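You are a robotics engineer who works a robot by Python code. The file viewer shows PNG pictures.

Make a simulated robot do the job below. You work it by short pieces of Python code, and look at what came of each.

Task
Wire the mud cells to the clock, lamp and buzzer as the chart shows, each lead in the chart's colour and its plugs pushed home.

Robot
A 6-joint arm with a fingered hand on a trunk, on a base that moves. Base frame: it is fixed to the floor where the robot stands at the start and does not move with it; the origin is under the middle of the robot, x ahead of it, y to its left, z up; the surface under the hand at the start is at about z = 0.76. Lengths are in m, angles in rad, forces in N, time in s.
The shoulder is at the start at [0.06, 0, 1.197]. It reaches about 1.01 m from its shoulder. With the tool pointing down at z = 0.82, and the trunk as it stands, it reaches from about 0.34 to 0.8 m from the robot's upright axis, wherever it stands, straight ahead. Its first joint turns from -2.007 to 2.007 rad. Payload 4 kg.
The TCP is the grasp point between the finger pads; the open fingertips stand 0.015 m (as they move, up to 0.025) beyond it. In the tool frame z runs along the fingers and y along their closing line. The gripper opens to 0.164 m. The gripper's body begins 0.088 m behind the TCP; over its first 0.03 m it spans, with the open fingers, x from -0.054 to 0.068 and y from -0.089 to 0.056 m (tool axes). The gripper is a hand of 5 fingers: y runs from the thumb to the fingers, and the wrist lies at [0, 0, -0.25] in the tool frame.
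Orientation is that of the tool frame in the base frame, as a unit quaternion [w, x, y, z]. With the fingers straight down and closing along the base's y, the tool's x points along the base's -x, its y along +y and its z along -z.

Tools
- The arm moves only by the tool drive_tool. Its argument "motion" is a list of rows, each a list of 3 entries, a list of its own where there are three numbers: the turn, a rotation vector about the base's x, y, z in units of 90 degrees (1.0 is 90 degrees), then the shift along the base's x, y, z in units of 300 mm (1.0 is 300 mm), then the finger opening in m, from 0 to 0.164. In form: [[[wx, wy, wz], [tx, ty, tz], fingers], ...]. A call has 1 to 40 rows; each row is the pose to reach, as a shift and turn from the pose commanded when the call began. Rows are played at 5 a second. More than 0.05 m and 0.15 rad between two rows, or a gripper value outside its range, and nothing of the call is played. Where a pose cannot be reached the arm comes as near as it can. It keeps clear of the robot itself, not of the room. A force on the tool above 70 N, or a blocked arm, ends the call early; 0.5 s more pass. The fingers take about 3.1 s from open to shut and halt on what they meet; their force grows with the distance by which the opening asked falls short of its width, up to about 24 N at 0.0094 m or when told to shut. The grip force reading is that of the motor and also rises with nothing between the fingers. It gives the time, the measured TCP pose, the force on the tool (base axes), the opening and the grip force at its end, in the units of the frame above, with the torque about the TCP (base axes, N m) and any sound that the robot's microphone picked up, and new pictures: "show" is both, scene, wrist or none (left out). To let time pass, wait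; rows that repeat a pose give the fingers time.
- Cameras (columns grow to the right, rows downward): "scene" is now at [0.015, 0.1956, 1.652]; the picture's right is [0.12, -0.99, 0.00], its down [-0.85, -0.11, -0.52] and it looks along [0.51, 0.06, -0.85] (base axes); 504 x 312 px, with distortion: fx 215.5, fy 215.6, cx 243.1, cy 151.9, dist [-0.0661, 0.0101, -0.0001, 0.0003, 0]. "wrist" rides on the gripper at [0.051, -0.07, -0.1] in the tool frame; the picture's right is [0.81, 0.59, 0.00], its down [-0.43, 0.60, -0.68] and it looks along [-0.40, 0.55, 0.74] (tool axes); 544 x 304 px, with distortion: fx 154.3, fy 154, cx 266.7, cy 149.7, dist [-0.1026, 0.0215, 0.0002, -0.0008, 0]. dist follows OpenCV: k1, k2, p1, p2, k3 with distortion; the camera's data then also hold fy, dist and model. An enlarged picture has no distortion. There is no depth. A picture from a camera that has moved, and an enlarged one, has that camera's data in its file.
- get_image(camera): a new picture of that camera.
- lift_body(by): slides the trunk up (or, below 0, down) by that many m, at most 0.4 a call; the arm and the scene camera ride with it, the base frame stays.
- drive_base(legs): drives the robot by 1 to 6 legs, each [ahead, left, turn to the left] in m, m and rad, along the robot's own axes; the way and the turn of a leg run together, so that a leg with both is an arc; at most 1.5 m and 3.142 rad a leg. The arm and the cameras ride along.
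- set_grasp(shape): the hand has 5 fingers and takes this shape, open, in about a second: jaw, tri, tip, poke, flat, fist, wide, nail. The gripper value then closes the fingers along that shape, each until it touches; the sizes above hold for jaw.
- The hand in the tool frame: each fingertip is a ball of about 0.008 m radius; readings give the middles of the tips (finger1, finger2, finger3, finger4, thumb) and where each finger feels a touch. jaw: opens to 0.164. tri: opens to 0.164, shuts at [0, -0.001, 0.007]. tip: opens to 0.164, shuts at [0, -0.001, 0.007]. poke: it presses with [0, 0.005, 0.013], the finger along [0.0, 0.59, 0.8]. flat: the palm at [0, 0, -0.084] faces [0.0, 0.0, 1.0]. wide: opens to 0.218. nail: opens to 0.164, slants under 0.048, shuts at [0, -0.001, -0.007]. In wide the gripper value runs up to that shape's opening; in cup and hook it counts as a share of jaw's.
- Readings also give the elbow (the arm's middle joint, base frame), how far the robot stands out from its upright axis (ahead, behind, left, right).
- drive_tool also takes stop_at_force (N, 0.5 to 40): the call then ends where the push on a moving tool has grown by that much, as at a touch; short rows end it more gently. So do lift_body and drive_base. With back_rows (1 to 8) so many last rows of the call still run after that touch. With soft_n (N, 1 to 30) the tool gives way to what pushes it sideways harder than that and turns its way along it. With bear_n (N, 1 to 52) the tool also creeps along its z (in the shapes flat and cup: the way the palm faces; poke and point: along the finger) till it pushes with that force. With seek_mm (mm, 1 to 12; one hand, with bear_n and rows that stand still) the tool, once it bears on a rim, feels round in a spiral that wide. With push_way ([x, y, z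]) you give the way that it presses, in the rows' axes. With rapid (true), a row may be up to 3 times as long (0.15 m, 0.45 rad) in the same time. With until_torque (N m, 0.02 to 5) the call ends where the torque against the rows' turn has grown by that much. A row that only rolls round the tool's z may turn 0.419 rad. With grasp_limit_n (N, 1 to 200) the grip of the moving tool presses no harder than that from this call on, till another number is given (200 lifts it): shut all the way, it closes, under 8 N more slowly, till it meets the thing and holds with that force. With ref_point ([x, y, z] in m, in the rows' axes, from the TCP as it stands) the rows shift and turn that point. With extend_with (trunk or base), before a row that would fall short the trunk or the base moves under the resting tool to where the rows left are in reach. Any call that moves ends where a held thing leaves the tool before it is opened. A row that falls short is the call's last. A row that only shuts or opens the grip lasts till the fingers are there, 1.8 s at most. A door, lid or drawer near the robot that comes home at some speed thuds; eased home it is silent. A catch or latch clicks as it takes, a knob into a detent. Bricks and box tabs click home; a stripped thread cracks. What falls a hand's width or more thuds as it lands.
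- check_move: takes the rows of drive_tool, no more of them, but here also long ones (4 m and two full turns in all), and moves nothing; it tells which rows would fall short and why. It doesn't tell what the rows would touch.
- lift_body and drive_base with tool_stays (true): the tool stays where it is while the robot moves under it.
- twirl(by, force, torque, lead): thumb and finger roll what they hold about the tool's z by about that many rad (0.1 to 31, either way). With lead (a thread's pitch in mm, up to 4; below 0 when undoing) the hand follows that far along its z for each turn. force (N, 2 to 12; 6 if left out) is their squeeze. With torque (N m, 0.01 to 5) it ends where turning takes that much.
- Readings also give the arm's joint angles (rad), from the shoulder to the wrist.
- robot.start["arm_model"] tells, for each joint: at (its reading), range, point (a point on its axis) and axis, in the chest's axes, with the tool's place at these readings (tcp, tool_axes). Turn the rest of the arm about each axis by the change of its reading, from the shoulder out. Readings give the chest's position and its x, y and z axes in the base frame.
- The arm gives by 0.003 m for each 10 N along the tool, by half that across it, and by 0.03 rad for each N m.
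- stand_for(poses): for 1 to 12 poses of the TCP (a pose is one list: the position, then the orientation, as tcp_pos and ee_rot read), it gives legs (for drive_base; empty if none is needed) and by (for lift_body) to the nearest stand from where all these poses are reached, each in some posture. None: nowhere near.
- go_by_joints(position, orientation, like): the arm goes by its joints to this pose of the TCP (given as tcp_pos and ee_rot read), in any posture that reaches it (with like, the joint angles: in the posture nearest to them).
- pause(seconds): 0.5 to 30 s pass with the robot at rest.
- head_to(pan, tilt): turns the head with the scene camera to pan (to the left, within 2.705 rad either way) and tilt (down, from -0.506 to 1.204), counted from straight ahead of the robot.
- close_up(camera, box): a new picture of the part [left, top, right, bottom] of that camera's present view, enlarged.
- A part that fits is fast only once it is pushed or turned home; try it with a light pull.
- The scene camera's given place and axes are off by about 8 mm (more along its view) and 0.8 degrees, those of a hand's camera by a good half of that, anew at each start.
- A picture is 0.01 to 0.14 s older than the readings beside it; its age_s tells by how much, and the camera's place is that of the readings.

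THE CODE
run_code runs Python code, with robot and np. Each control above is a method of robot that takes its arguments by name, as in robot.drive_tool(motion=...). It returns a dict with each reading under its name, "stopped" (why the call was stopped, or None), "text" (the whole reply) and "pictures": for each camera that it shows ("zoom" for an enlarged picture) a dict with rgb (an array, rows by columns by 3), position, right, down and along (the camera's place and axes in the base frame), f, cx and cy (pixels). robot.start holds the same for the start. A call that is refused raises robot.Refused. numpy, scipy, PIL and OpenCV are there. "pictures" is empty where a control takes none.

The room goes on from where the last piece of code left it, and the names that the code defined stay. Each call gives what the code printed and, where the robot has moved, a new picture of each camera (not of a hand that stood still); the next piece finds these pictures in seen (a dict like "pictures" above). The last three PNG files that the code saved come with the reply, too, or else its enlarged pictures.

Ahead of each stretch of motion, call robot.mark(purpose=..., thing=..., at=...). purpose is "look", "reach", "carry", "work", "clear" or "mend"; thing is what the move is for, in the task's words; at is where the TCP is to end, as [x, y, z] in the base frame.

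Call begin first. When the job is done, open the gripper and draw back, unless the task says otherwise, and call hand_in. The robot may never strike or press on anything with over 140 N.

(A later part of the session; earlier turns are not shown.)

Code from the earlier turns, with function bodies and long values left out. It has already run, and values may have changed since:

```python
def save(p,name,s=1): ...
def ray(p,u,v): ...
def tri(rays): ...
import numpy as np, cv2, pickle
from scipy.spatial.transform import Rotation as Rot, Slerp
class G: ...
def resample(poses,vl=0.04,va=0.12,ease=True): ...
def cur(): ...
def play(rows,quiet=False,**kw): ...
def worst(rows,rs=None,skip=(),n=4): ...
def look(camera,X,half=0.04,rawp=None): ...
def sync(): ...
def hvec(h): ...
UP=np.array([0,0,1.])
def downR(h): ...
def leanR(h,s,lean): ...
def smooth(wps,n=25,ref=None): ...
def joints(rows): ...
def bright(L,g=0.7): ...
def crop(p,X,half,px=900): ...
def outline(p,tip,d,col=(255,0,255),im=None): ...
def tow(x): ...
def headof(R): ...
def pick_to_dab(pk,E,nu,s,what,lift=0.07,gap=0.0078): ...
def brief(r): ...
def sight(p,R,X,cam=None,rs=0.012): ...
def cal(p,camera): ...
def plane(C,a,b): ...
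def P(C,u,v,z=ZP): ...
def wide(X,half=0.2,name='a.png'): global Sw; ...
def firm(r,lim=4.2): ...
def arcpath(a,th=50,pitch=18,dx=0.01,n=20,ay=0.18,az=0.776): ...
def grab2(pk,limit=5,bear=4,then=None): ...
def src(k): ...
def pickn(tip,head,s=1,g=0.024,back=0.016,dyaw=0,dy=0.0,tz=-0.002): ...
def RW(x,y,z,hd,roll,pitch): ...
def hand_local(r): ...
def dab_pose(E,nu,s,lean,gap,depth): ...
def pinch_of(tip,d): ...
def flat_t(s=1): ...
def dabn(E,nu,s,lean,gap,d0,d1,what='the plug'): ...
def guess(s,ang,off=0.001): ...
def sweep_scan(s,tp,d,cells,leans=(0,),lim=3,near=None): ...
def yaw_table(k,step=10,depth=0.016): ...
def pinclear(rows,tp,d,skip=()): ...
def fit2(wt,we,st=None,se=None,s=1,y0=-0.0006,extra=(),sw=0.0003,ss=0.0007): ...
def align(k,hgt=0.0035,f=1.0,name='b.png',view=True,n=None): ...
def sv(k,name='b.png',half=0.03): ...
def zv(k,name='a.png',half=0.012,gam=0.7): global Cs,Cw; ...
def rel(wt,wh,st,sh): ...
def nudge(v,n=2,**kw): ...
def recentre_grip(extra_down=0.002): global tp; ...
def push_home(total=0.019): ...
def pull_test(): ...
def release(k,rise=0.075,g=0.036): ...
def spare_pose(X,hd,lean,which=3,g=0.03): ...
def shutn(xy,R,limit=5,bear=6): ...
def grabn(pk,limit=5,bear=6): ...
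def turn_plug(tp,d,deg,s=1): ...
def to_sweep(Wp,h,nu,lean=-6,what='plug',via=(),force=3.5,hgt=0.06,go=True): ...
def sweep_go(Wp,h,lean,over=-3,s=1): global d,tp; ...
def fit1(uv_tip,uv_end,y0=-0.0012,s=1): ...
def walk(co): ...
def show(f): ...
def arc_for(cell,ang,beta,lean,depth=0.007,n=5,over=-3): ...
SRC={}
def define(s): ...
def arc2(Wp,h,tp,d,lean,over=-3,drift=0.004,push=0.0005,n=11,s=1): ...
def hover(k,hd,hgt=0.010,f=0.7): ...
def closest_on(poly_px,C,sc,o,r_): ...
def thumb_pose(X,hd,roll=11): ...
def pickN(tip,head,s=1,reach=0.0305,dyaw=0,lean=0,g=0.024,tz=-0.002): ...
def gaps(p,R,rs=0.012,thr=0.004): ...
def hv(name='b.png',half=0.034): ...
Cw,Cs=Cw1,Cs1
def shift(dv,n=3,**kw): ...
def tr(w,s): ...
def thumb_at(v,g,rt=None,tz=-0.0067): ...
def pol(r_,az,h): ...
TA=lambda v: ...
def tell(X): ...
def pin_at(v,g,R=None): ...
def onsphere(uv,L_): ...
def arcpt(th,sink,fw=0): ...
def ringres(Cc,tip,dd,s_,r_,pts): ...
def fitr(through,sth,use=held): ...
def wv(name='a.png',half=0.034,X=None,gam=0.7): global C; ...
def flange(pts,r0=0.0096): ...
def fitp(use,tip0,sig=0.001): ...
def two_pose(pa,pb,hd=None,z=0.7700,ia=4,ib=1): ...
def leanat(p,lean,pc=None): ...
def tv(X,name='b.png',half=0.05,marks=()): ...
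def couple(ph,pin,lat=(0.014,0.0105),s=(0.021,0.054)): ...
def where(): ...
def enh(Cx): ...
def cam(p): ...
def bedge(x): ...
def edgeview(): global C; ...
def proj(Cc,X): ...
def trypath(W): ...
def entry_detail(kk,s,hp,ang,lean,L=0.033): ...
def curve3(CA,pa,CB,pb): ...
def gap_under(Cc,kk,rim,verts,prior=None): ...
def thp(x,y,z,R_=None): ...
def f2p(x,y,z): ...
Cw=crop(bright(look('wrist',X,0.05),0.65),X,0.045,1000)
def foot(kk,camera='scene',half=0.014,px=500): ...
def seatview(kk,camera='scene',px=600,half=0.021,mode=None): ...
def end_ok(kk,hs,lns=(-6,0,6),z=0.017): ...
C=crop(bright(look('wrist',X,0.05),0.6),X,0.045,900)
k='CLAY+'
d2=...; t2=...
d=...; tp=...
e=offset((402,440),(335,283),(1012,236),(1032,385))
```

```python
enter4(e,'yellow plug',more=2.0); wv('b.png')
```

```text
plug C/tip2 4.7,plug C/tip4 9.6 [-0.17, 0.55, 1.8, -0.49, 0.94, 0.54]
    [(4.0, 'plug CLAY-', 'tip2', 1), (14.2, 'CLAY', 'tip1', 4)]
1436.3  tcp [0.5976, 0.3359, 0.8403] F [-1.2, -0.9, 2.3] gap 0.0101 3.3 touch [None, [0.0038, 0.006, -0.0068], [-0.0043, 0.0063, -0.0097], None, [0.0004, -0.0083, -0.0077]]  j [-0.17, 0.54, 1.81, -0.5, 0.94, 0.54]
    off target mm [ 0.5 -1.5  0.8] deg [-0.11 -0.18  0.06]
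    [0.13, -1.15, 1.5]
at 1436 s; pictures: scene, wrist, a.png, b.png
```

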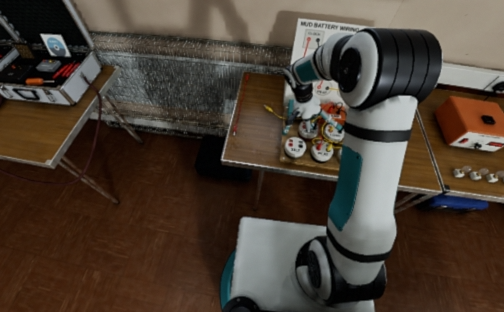

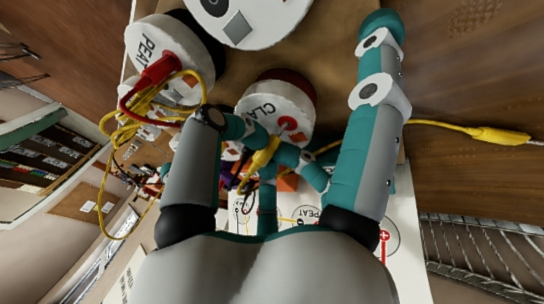

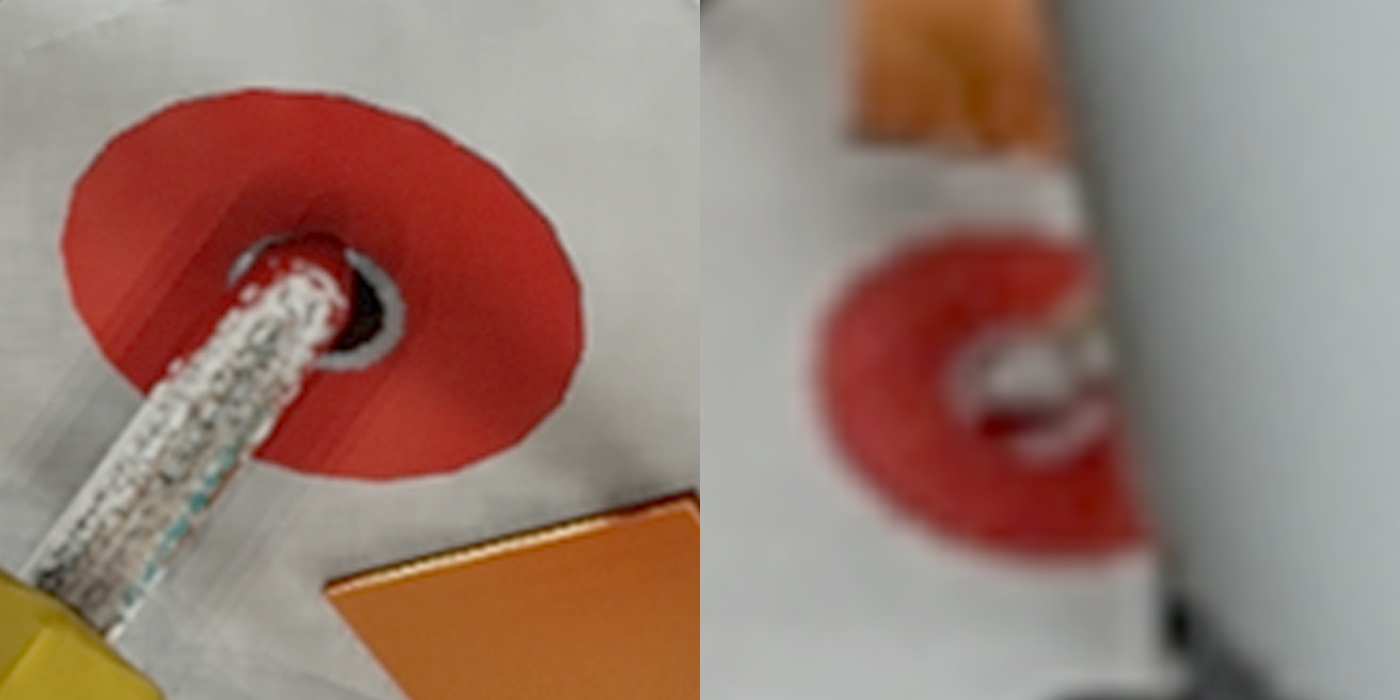

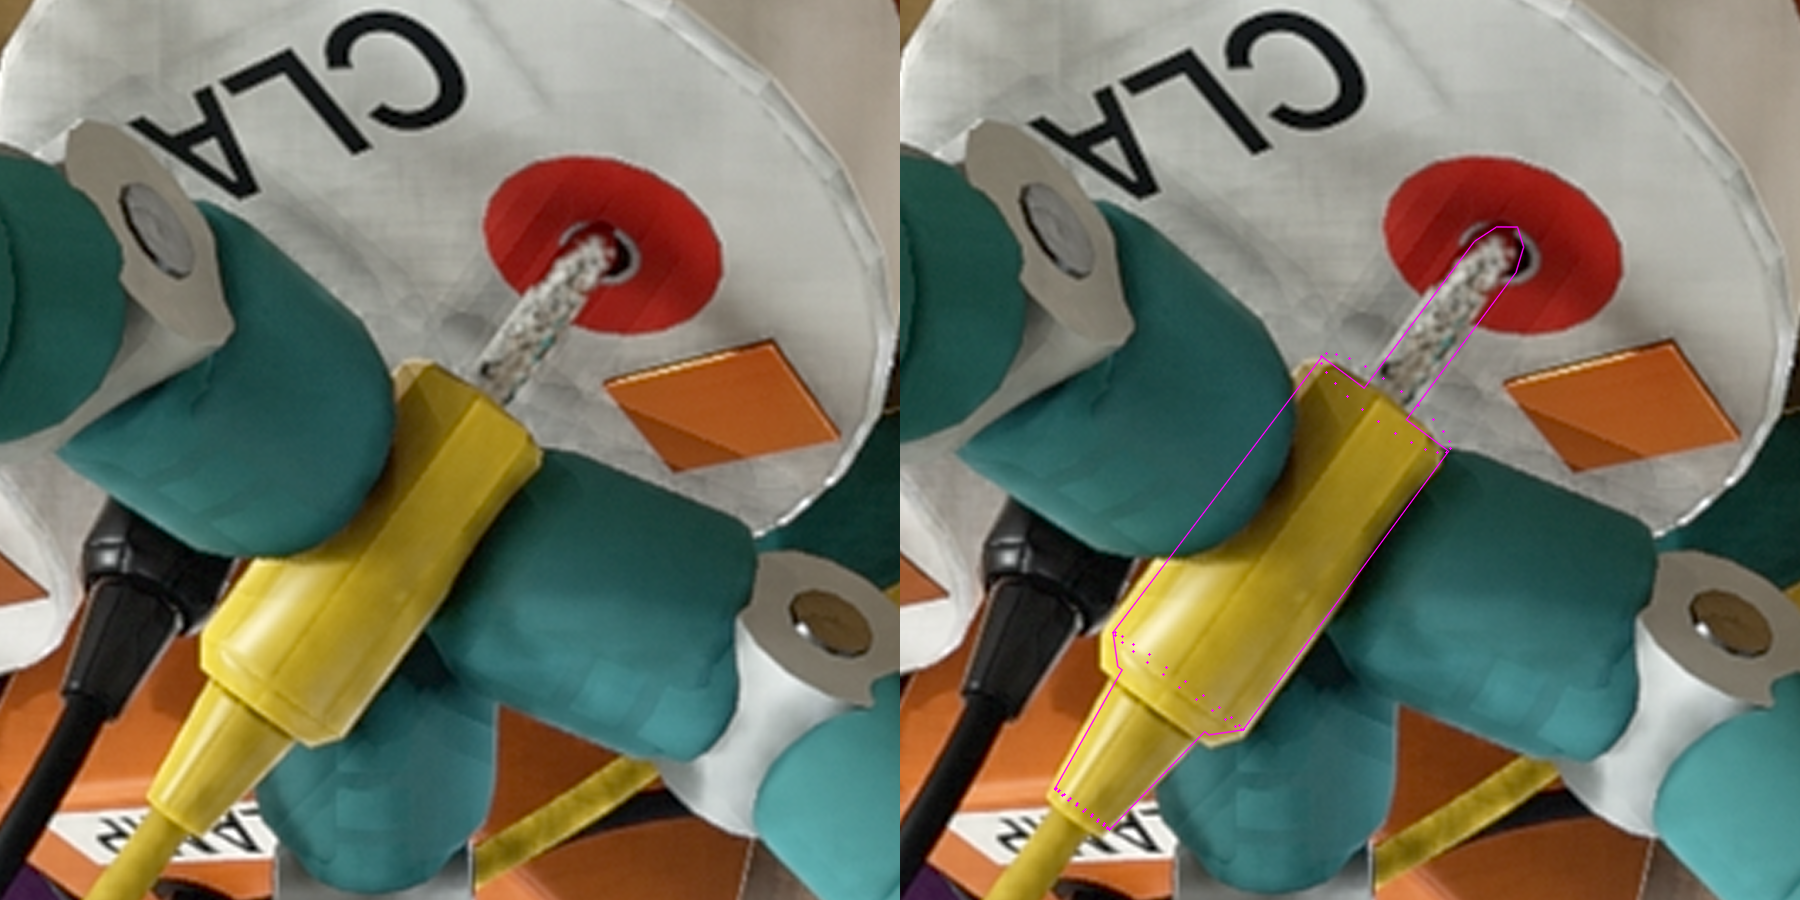

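```python
stand3(82,z1=-0.005,shift=(0.0003,0,0))
```

```text
0.0093 [(6.3, 'plug CLAY-', 'tip2', 0), (14.1, 'CLAY', 'tip1', 4), (23.9, 'board', 'spare0', 0)]
1438.3  tcp [0.597, 0.3467, 0.8404] F [0.5, 0.3, -0.2] gap 0.0088 0.1 touch [None, [0.004, 0.0055, -0.007], None, None, [0.0007, -0.0076, -0.0084]]  j [-0.19, 0.55, 1.8, -0.49, 0.94, 0.55]
    off target mm [ 0.2 -1.2  1. ] deg [-0.11 -0.18  0.06]
    [-0.09, 0.25, 0.24] [[0.0997, -0.0329, -0.0011], [0.0073, 0.0105, -0.0082], [-0.0087, 0.0104, -0.0071], [-0.1018, -0.0325, -0.002], [-0.0002, -0.0123, -0.0073]]
at 1438 s; pictures: scene, wrist, a.png
```

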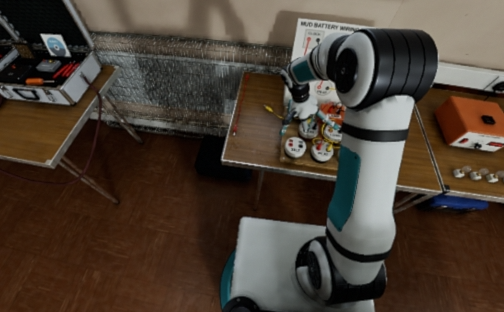

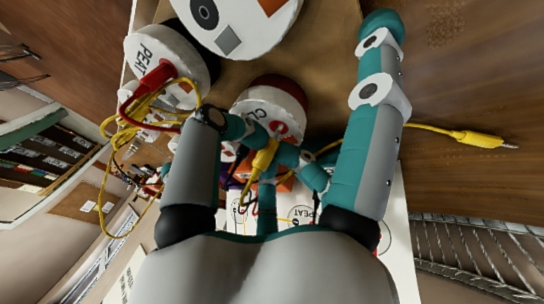

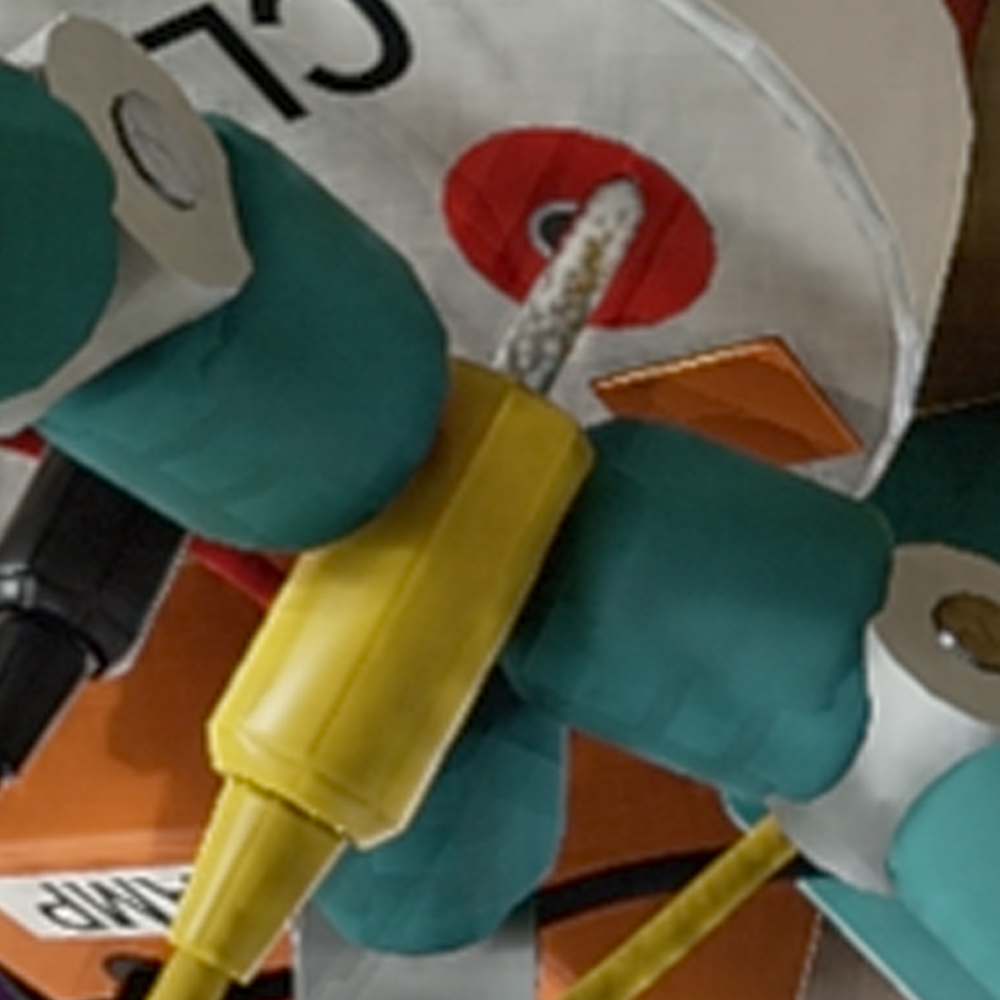

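```python
a=cur()
robot.mark(purpose='mend',thing='pin back to the mouth of CLAY+',at=[float(v) for v in a[0]+UP*0.003])
r=play([(a[0],a[1],0.0),(a[0]+UP*0.0005,a[1],0.0),(a[0]+np.array([0,-0.001,0.002]),a[1],0.0),(a[0]+np.array([0,-0.0025,0.0035]),a[1],0.0),(a[0]+np.array([0,-0.0025,0.0035]),a[1],0.0)],grasp_limit_n=4.5)
print(G.tips[[1,2,4]]);zv(k,'a.png');wv('b.png')
```

```text
1439.9  tcp [0.5971, 0.3437, 0.842] F [-0.5, -0.3, 0.3] gap 0.0 4.6 touch None  j [-0.18, 0.54, 1.8, -0.49, 0.95, 0.55]
    off target mm [ 0.3 -1.7 -0.9] deg [-0.11 -0.18  0.06]
[[ 0.0066  0.0066 -0.0058]
 [-0.0053  0.0042 -0.0045]
 [ 0.0005 -0.0072 -0.0067]]
at 1440 s; pictures: scene, wrist, a.png, b.png
```

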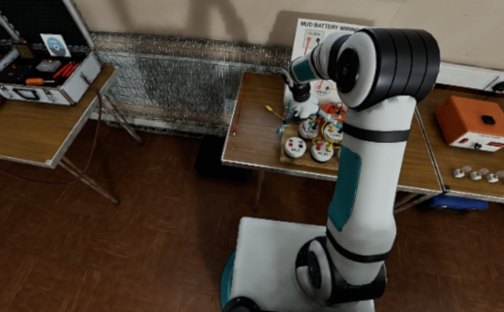

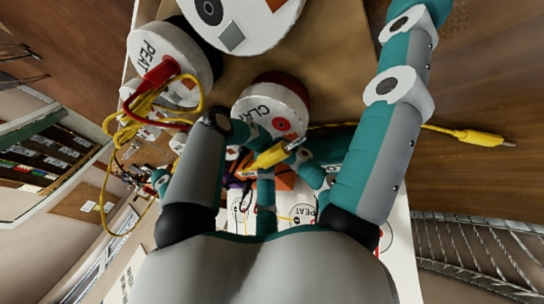

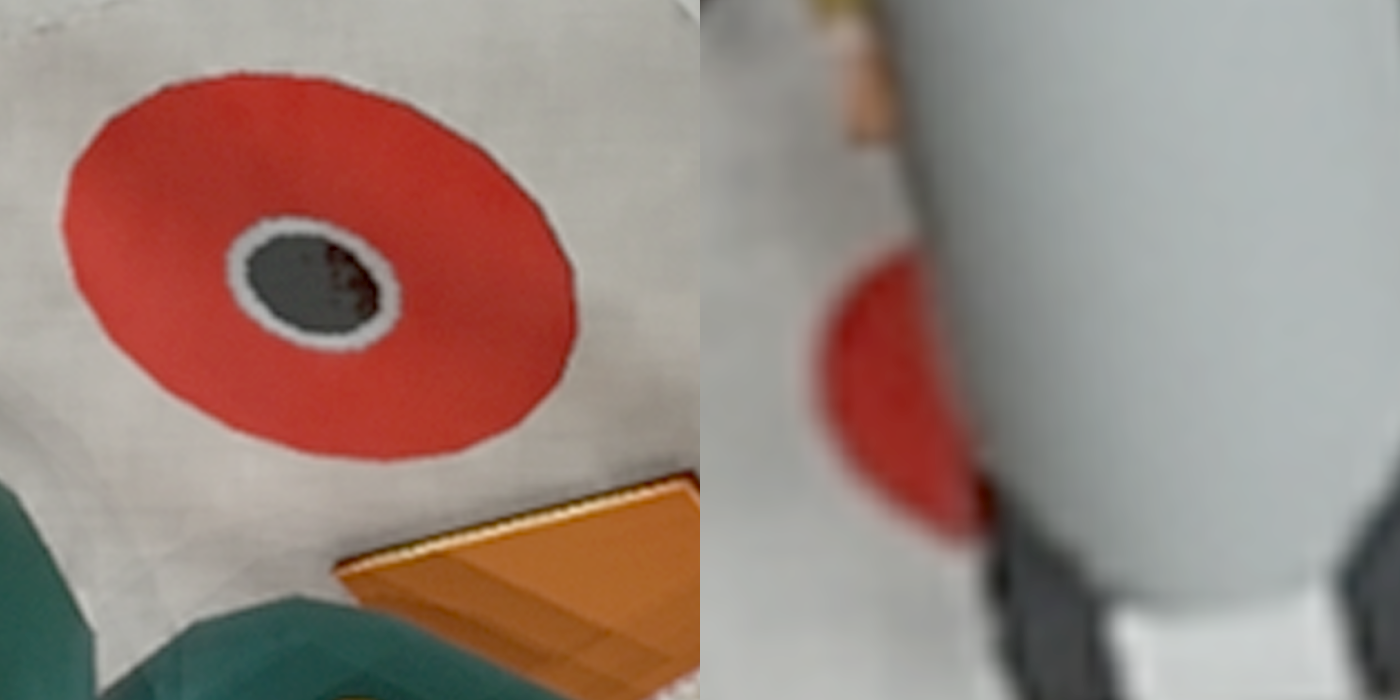

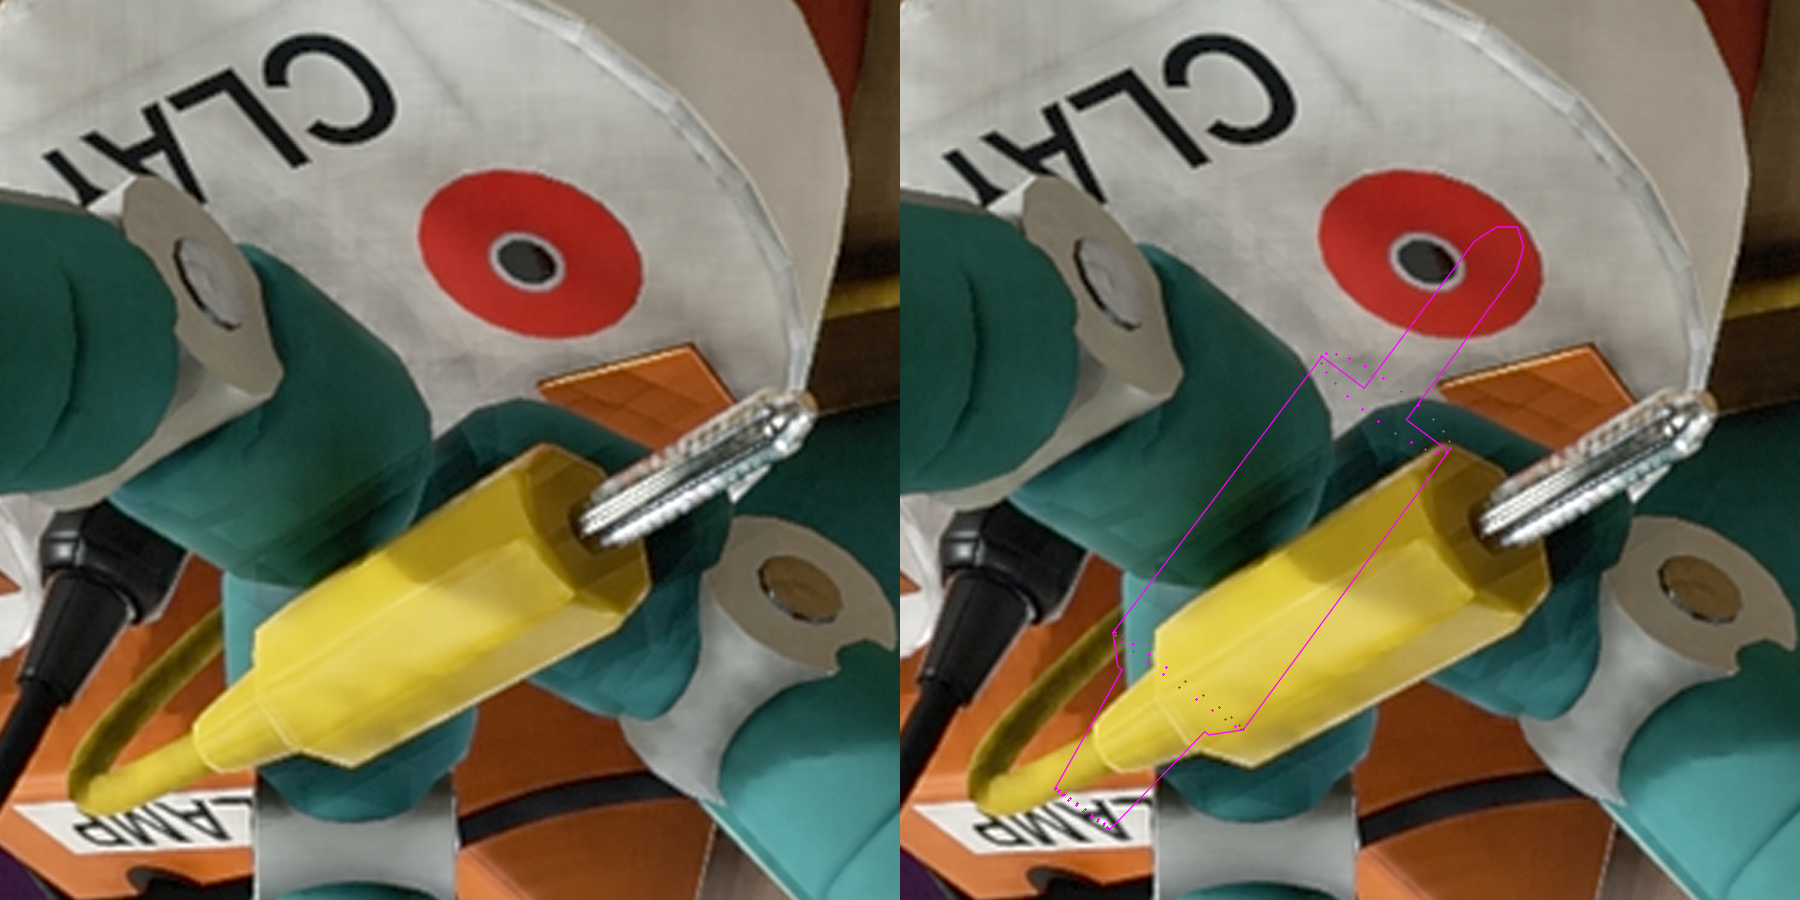

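```python
wide(np.array([0.62,0.46,0.8]),0.16,'a.png')
X=tow(np.array([0,0,-0.015]));C=crop(bright(look('wrist',X,0.07),0.7),X,0.06,900);save(C['rgb'],'b.png')
```

```text
at 1440 s; pictures: a.png, b.png
```

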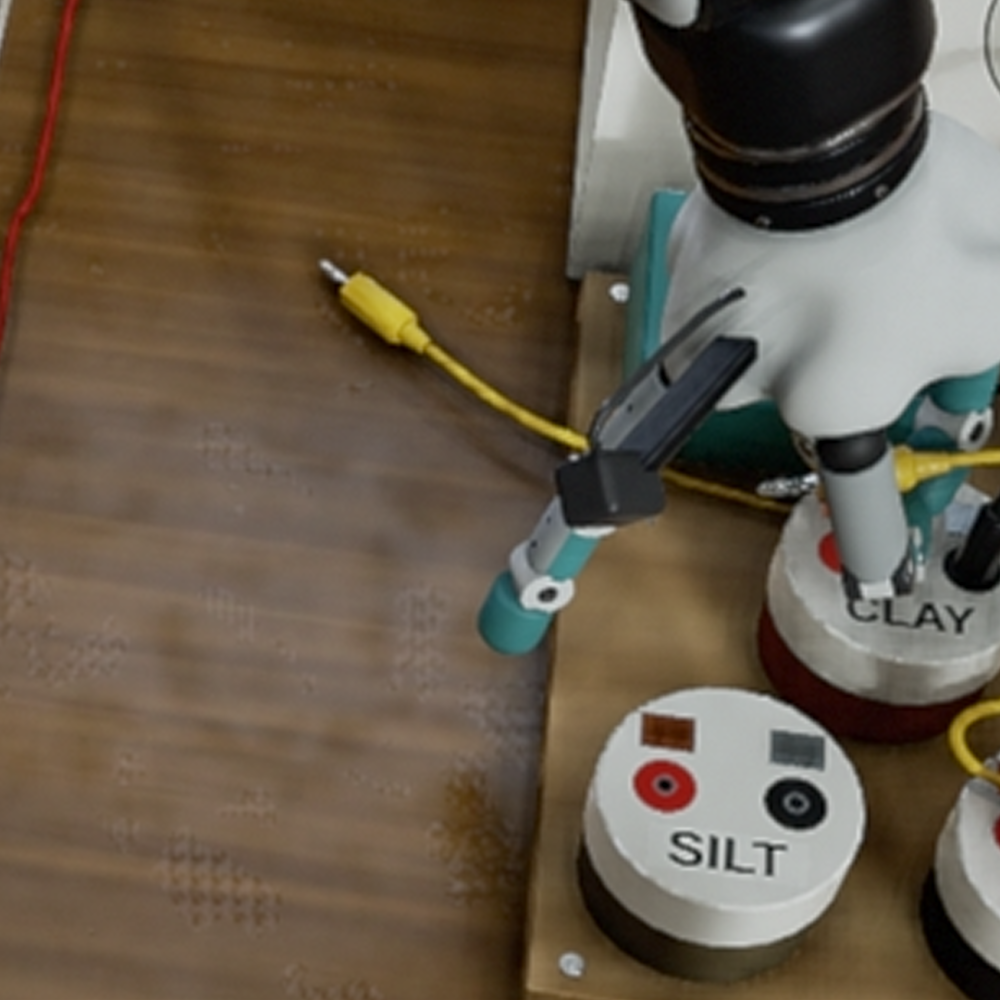

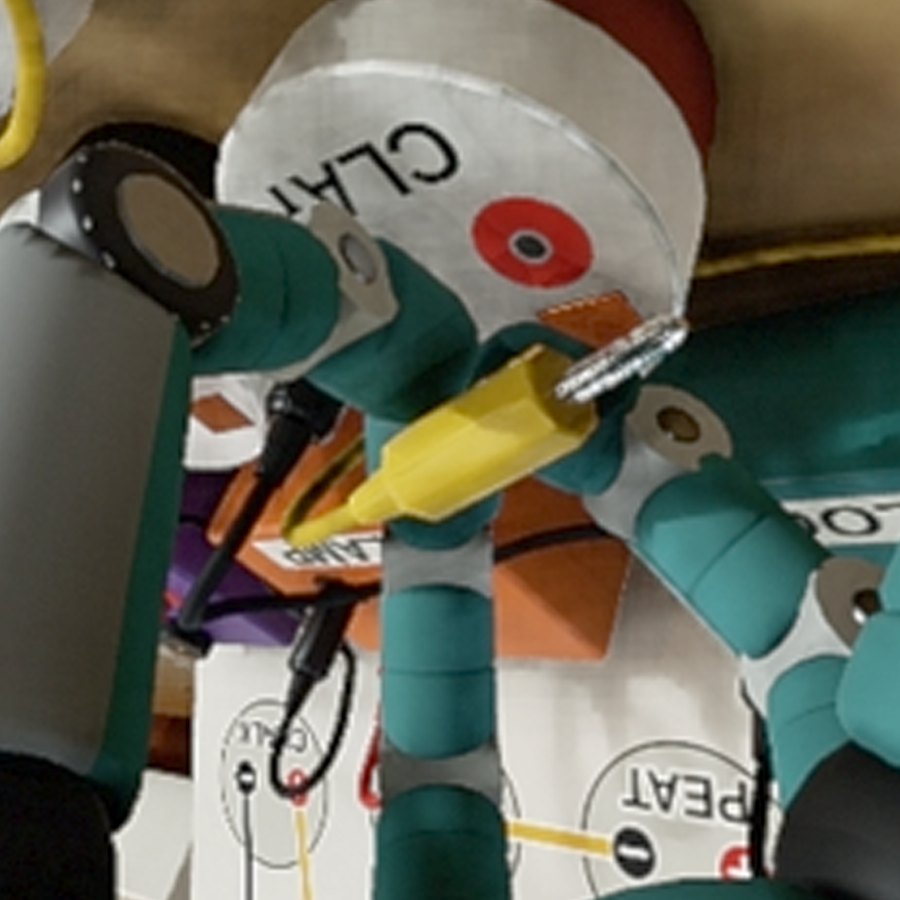

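```python
W=[((0.590,0.38,0.858),89,22),((0.565,0.43,0.872),105,18),((0.528,0.478,0.865),135,11),((0.50,0.51,0.83),162,5),((0.492,0.52,0.795),171,2),((0.492,0.52,0.778),172,0)]
a=cur();pp=resample(smooth([a]+[(np.array(p_,float),leanR(h_,G.s,l_),0.0) for p_,h_,l_ in W]),vl=0.014,va=0.08)
G.spare='out';j=joints(pp);print(len(pp),j['err'],j['step'],worst(pp[1:],rs=0.012));G.spare='now'
carry(W,'yellow plug to the table for a new grip',vl=0.014,limit=4.5,need=3,purpose='mend')
X=tow(np.array([0,0,-0.01]));tv(X,half=0.045)
```

```text
25 0.0 [0.02, 0.03, 0.03, 0.03, 0.03, 0.1] [(16.8, 'table', 'tip1', 23), (22.6, 'plug CLAY-', 'tip2', 0), (24.2, 'CLAY', 'tip1', 0), (26.2, 'board', 'spare3', 23)]
23 0.0 [0.02, 0.03, 0.03, 0.04, 0.03, 0.12] (np.float64(0.59), np.float64(0.98)) (np.float64(-1.03), np.float64(0.54)) [(10.5, 'table', 'spare3', 20), (27.6, 'SILT', 'fin4', 20)]
1444.6 STOP stopped in row 22: the held thing left the tool; the commanded pose is tcp [0.4938, 0.5149, 0.8093] F [0.1, 0.3, 0.3] gap 0.0 4.3 touch None  j [-0.4, 0.37, 2.12, -0.06, 0.6, -0.89]
    off target mm [ 1.8 -5.1 31.3] deg [-0.81 -3.39 -5.21]
at 1445 s; pictures: scene, wrist, b.png
```

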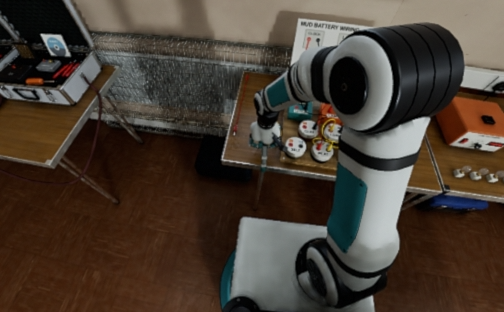

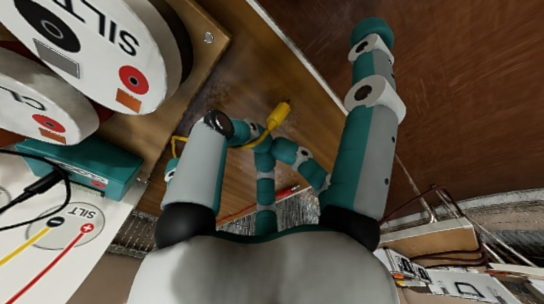

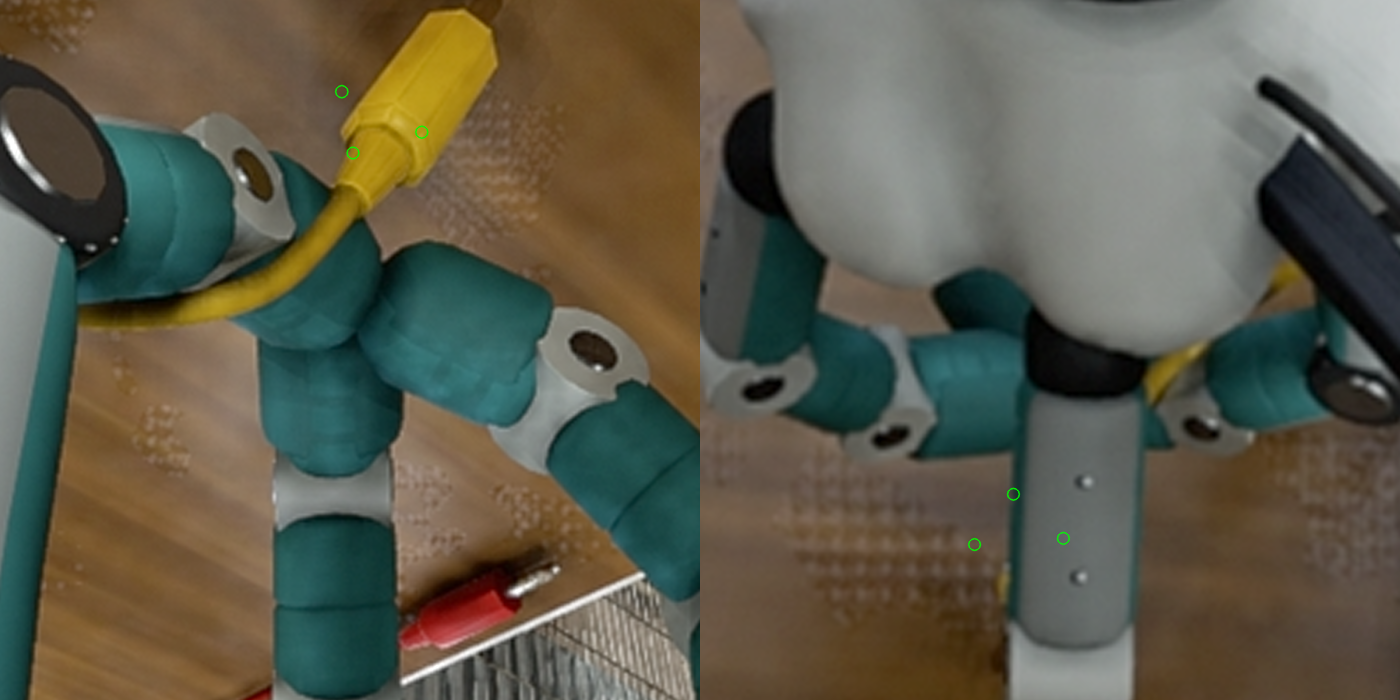

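```python
sync() if callable(globals().get('sync')) else None
print(G.p,cur()[0],headof(G.R))
wide(np.array([0.56,0.50,0.78]),0.16,'a.png')
X=tow(np.array([0.01,-0.01,0.015]));C=crop(bright(look('wrist',X,0.11),0.7),X,0.1,1000);save(C['rgb'],'b.png')
```

```text
[0.4938 0.5149 0.8093] [0.4938 0.5149 0.8093] 166.79321577582584
at 1445 s; pictures: a.png, b.png
```

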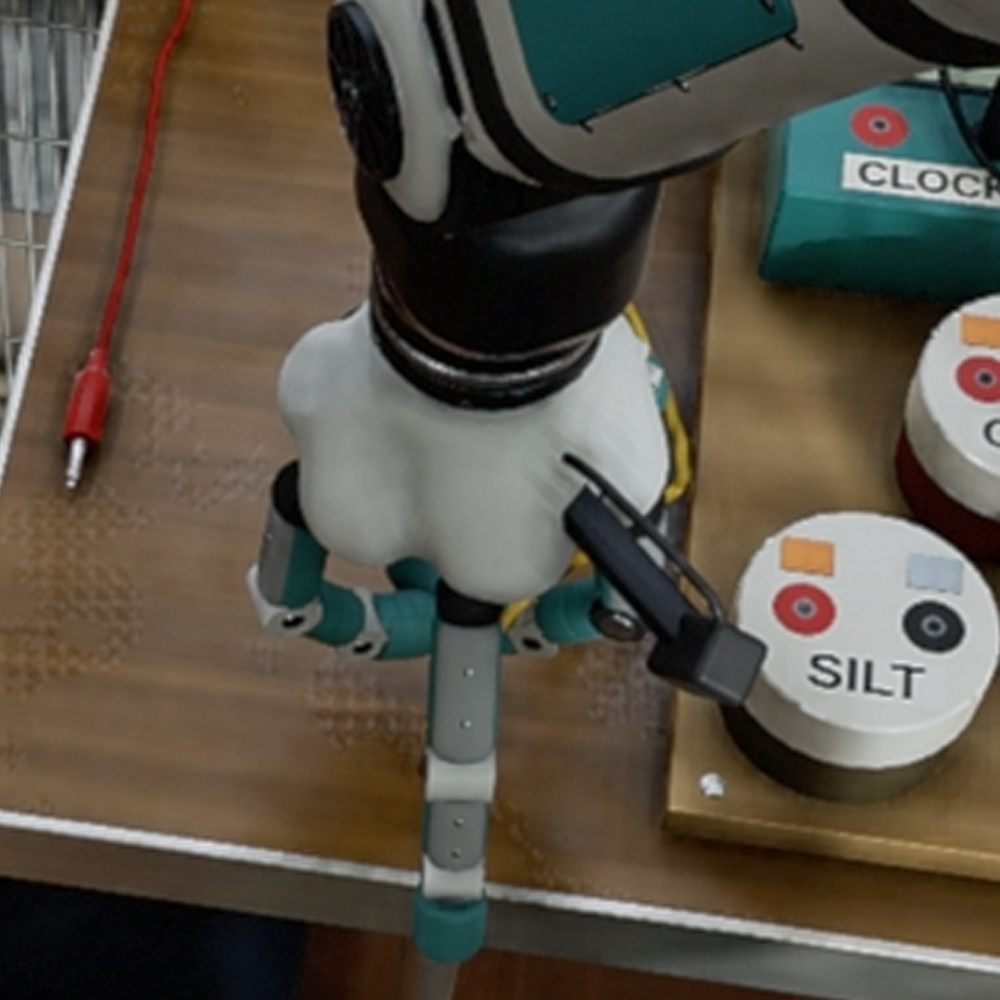

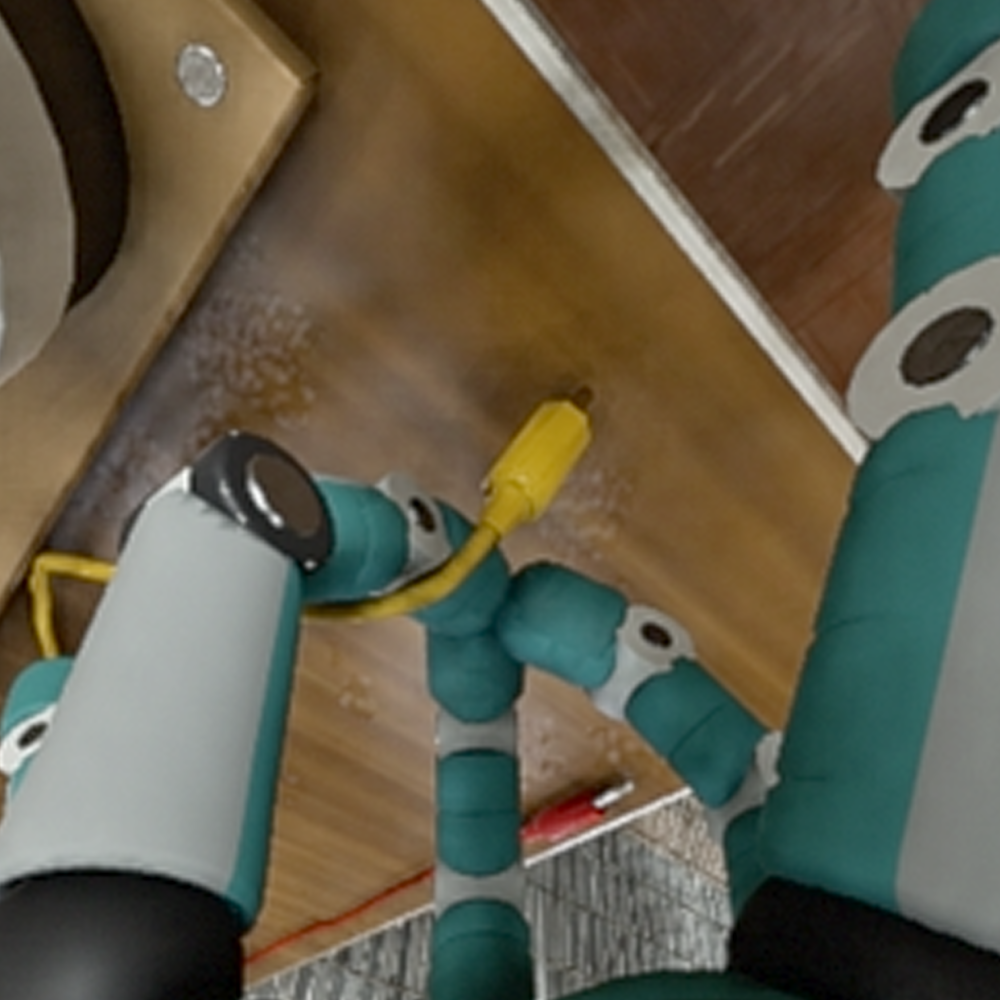

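```python
print(P(C,585,390,0.7615))
a=cur();R=downR(170)
W=[a,(np.array([0.515,0.518,0.799]),leanR(168,1,2),0.0),(np.array([0.534,0.521,0.776]),R,0.0)]
pp=resample(smooth(W),vl=0.012,va=0.08)
pp+=[(np.array([0.535,0.521,0.775]),R,0.03),(np.array([0.535,0.521,0.778]),R,0.056),(np.array([0.535,0.521,0.78]),R,0.056)]
G.spare='out';print(worst(pp,rs=0.036));G.spare='now'
robot.mark(purpose='mend',thing='lay the yellow plug on the table',at=[float(v) for v in pp[-1][0]])
r=play(pp,grasp_limit_n=200)
X=np.array([0.495,0.52,0.767]);tv(X,half=0.055)
```

```text
[0.465  0.5154 0.7615]
[(13.6, 'SILT', 'fin4', 4), (13.8, 'table', 'tip1', 7), (24.1, 'board', 'spare3', 7), (46.4, 'CLOCK', 'spare3', 7)]
1447.3  tcp [0.5361, 0.5215, 0.7808] F [0.1, 0.5, -0.2] gap 0.0342 0.0 touch None  j [-0.36, 0.54, 1.95, -0.0, 0.65, -1.03]
    off target mm [1.1 0.5 0.8] deg [ 0.   -0.    0.13]
at 1448 s; pictures: scene, wrist, b.png
```

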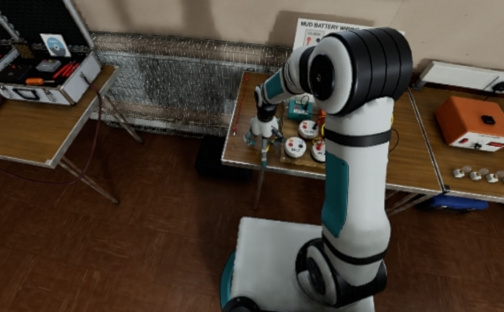

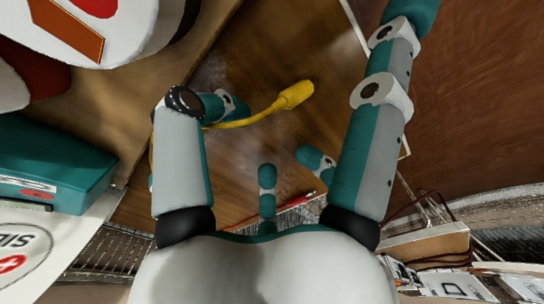

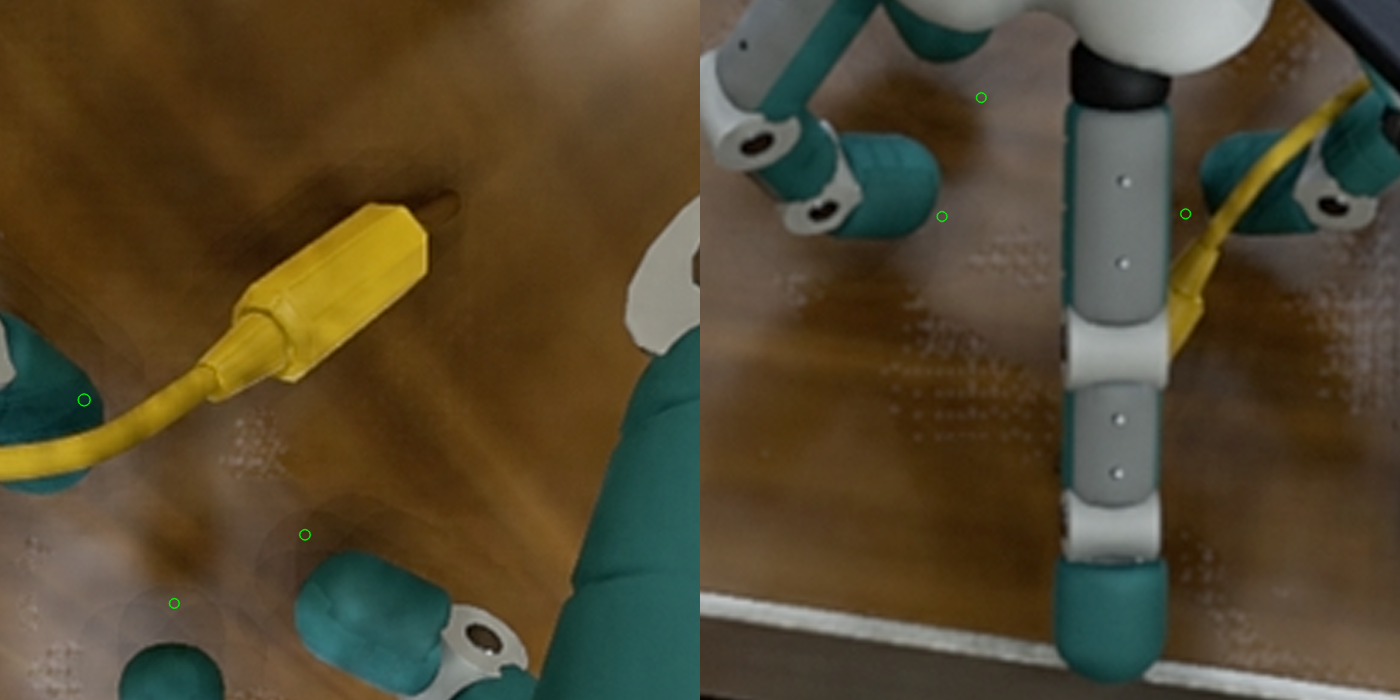

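```python
a=cur();R1=Rot.from_rotvec(hvec(170)*np.radians(14))*downR(170)
print(R1.apply([0,0,-1]))
W=[a,(np.array([0.529,0.520,0.782]),Rot.from_rotvec(hvec(170)*np.radians(7))*downR(170),0.07),(np.array([0.520,0.517,0.784]),R1,0.08)]
pp=resample(smooth(W),vl=0.006,va=0.06)
G.spare='out';print(len(pp),worst(pp,rs=0.048),joints(pp)['err']);G.spare='now'
```

```text
[0.042  0.2382 0.9703]
6 [(12.4, 'SILT', 'fin4', 0), (13.4, 'table', 'tip1', 5), (23.0, 'board', 'fin4', 0), (47.0, 'CLOCK', 'spare3', 0)] 0.0
at 1448 s; pictures: none, as the robot has not moved
```

```python
robot.mark(purpose='mend',thing='slip the yellow cord off the thumb',at=[float(v) for v in pp[-1][0]])
r=play(pp+[pp[-1]],stop_at_force=4)
X=np.array([0.495,0.515,0.767]);tv(X,half=0.055)
```

```text
1449.8  tcp [0.5222, 0.5168, 0.7847] F [0.1, -0.9, 2.7] gap 0.0792 0.1 touch [None, [0.0237, 0.0413, 0.0149], [-0.0245, 0.0405, 0.0149], None, None]  j [-0.47, 0.58, 1.88, -0.26, 0.84, -0.74]
    off target mm [ 2.2 -0.2  0.7] deg [ 0.15 -0.15  0.42]
at 1450 s; pictures: scene, wrist, b.png
```

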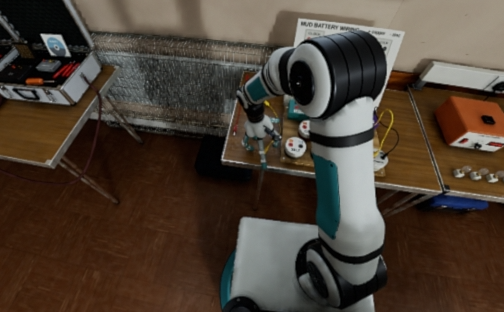

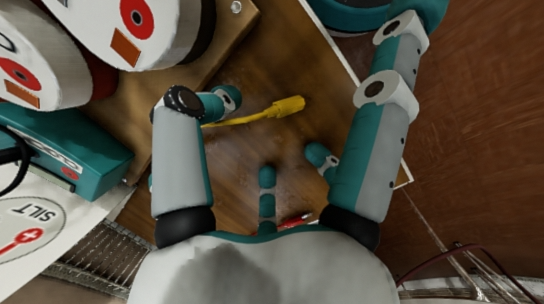

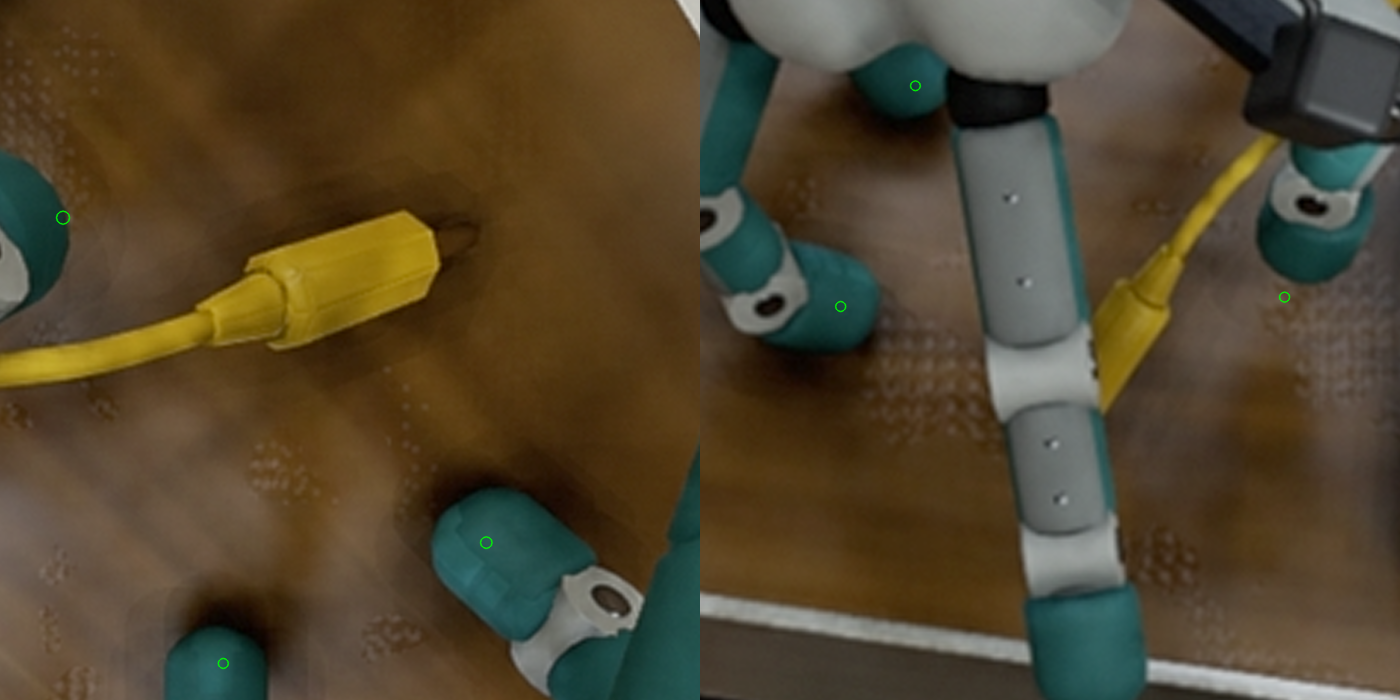

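```python
X,er=tri([ray(Cw,205,326),ray(Cs,1172-700,255)]);print(X,er)
print(P(Cw,478,235,0.7635),P(Cw,478,235,0.7664),P(Cw,205,326,0.7664),P(Cs,472,255,0.7664))
X=tow(np.array([-0.05,-0.03,0.0]));C=crop(bright(look('wrist',X,0.13),0.7),X,0.12,1000);save(C['rgb'],'b.png')
wide(np.array([0.60,0.50,0.78]),0.16,'a.png')
```

```text
[0.4993 0.4939 0.7976] [np.float64(0.0008573582874415619), np.float64(0.0008573582874417672)]
[0.4704 0.515  0.7635] [0.4703 0.5143 0.7664] [0.5095 0.4968 0.7664] [0.5208 0.4926 0.7664]
at 1450 s; pictures: b.png, a.png
```

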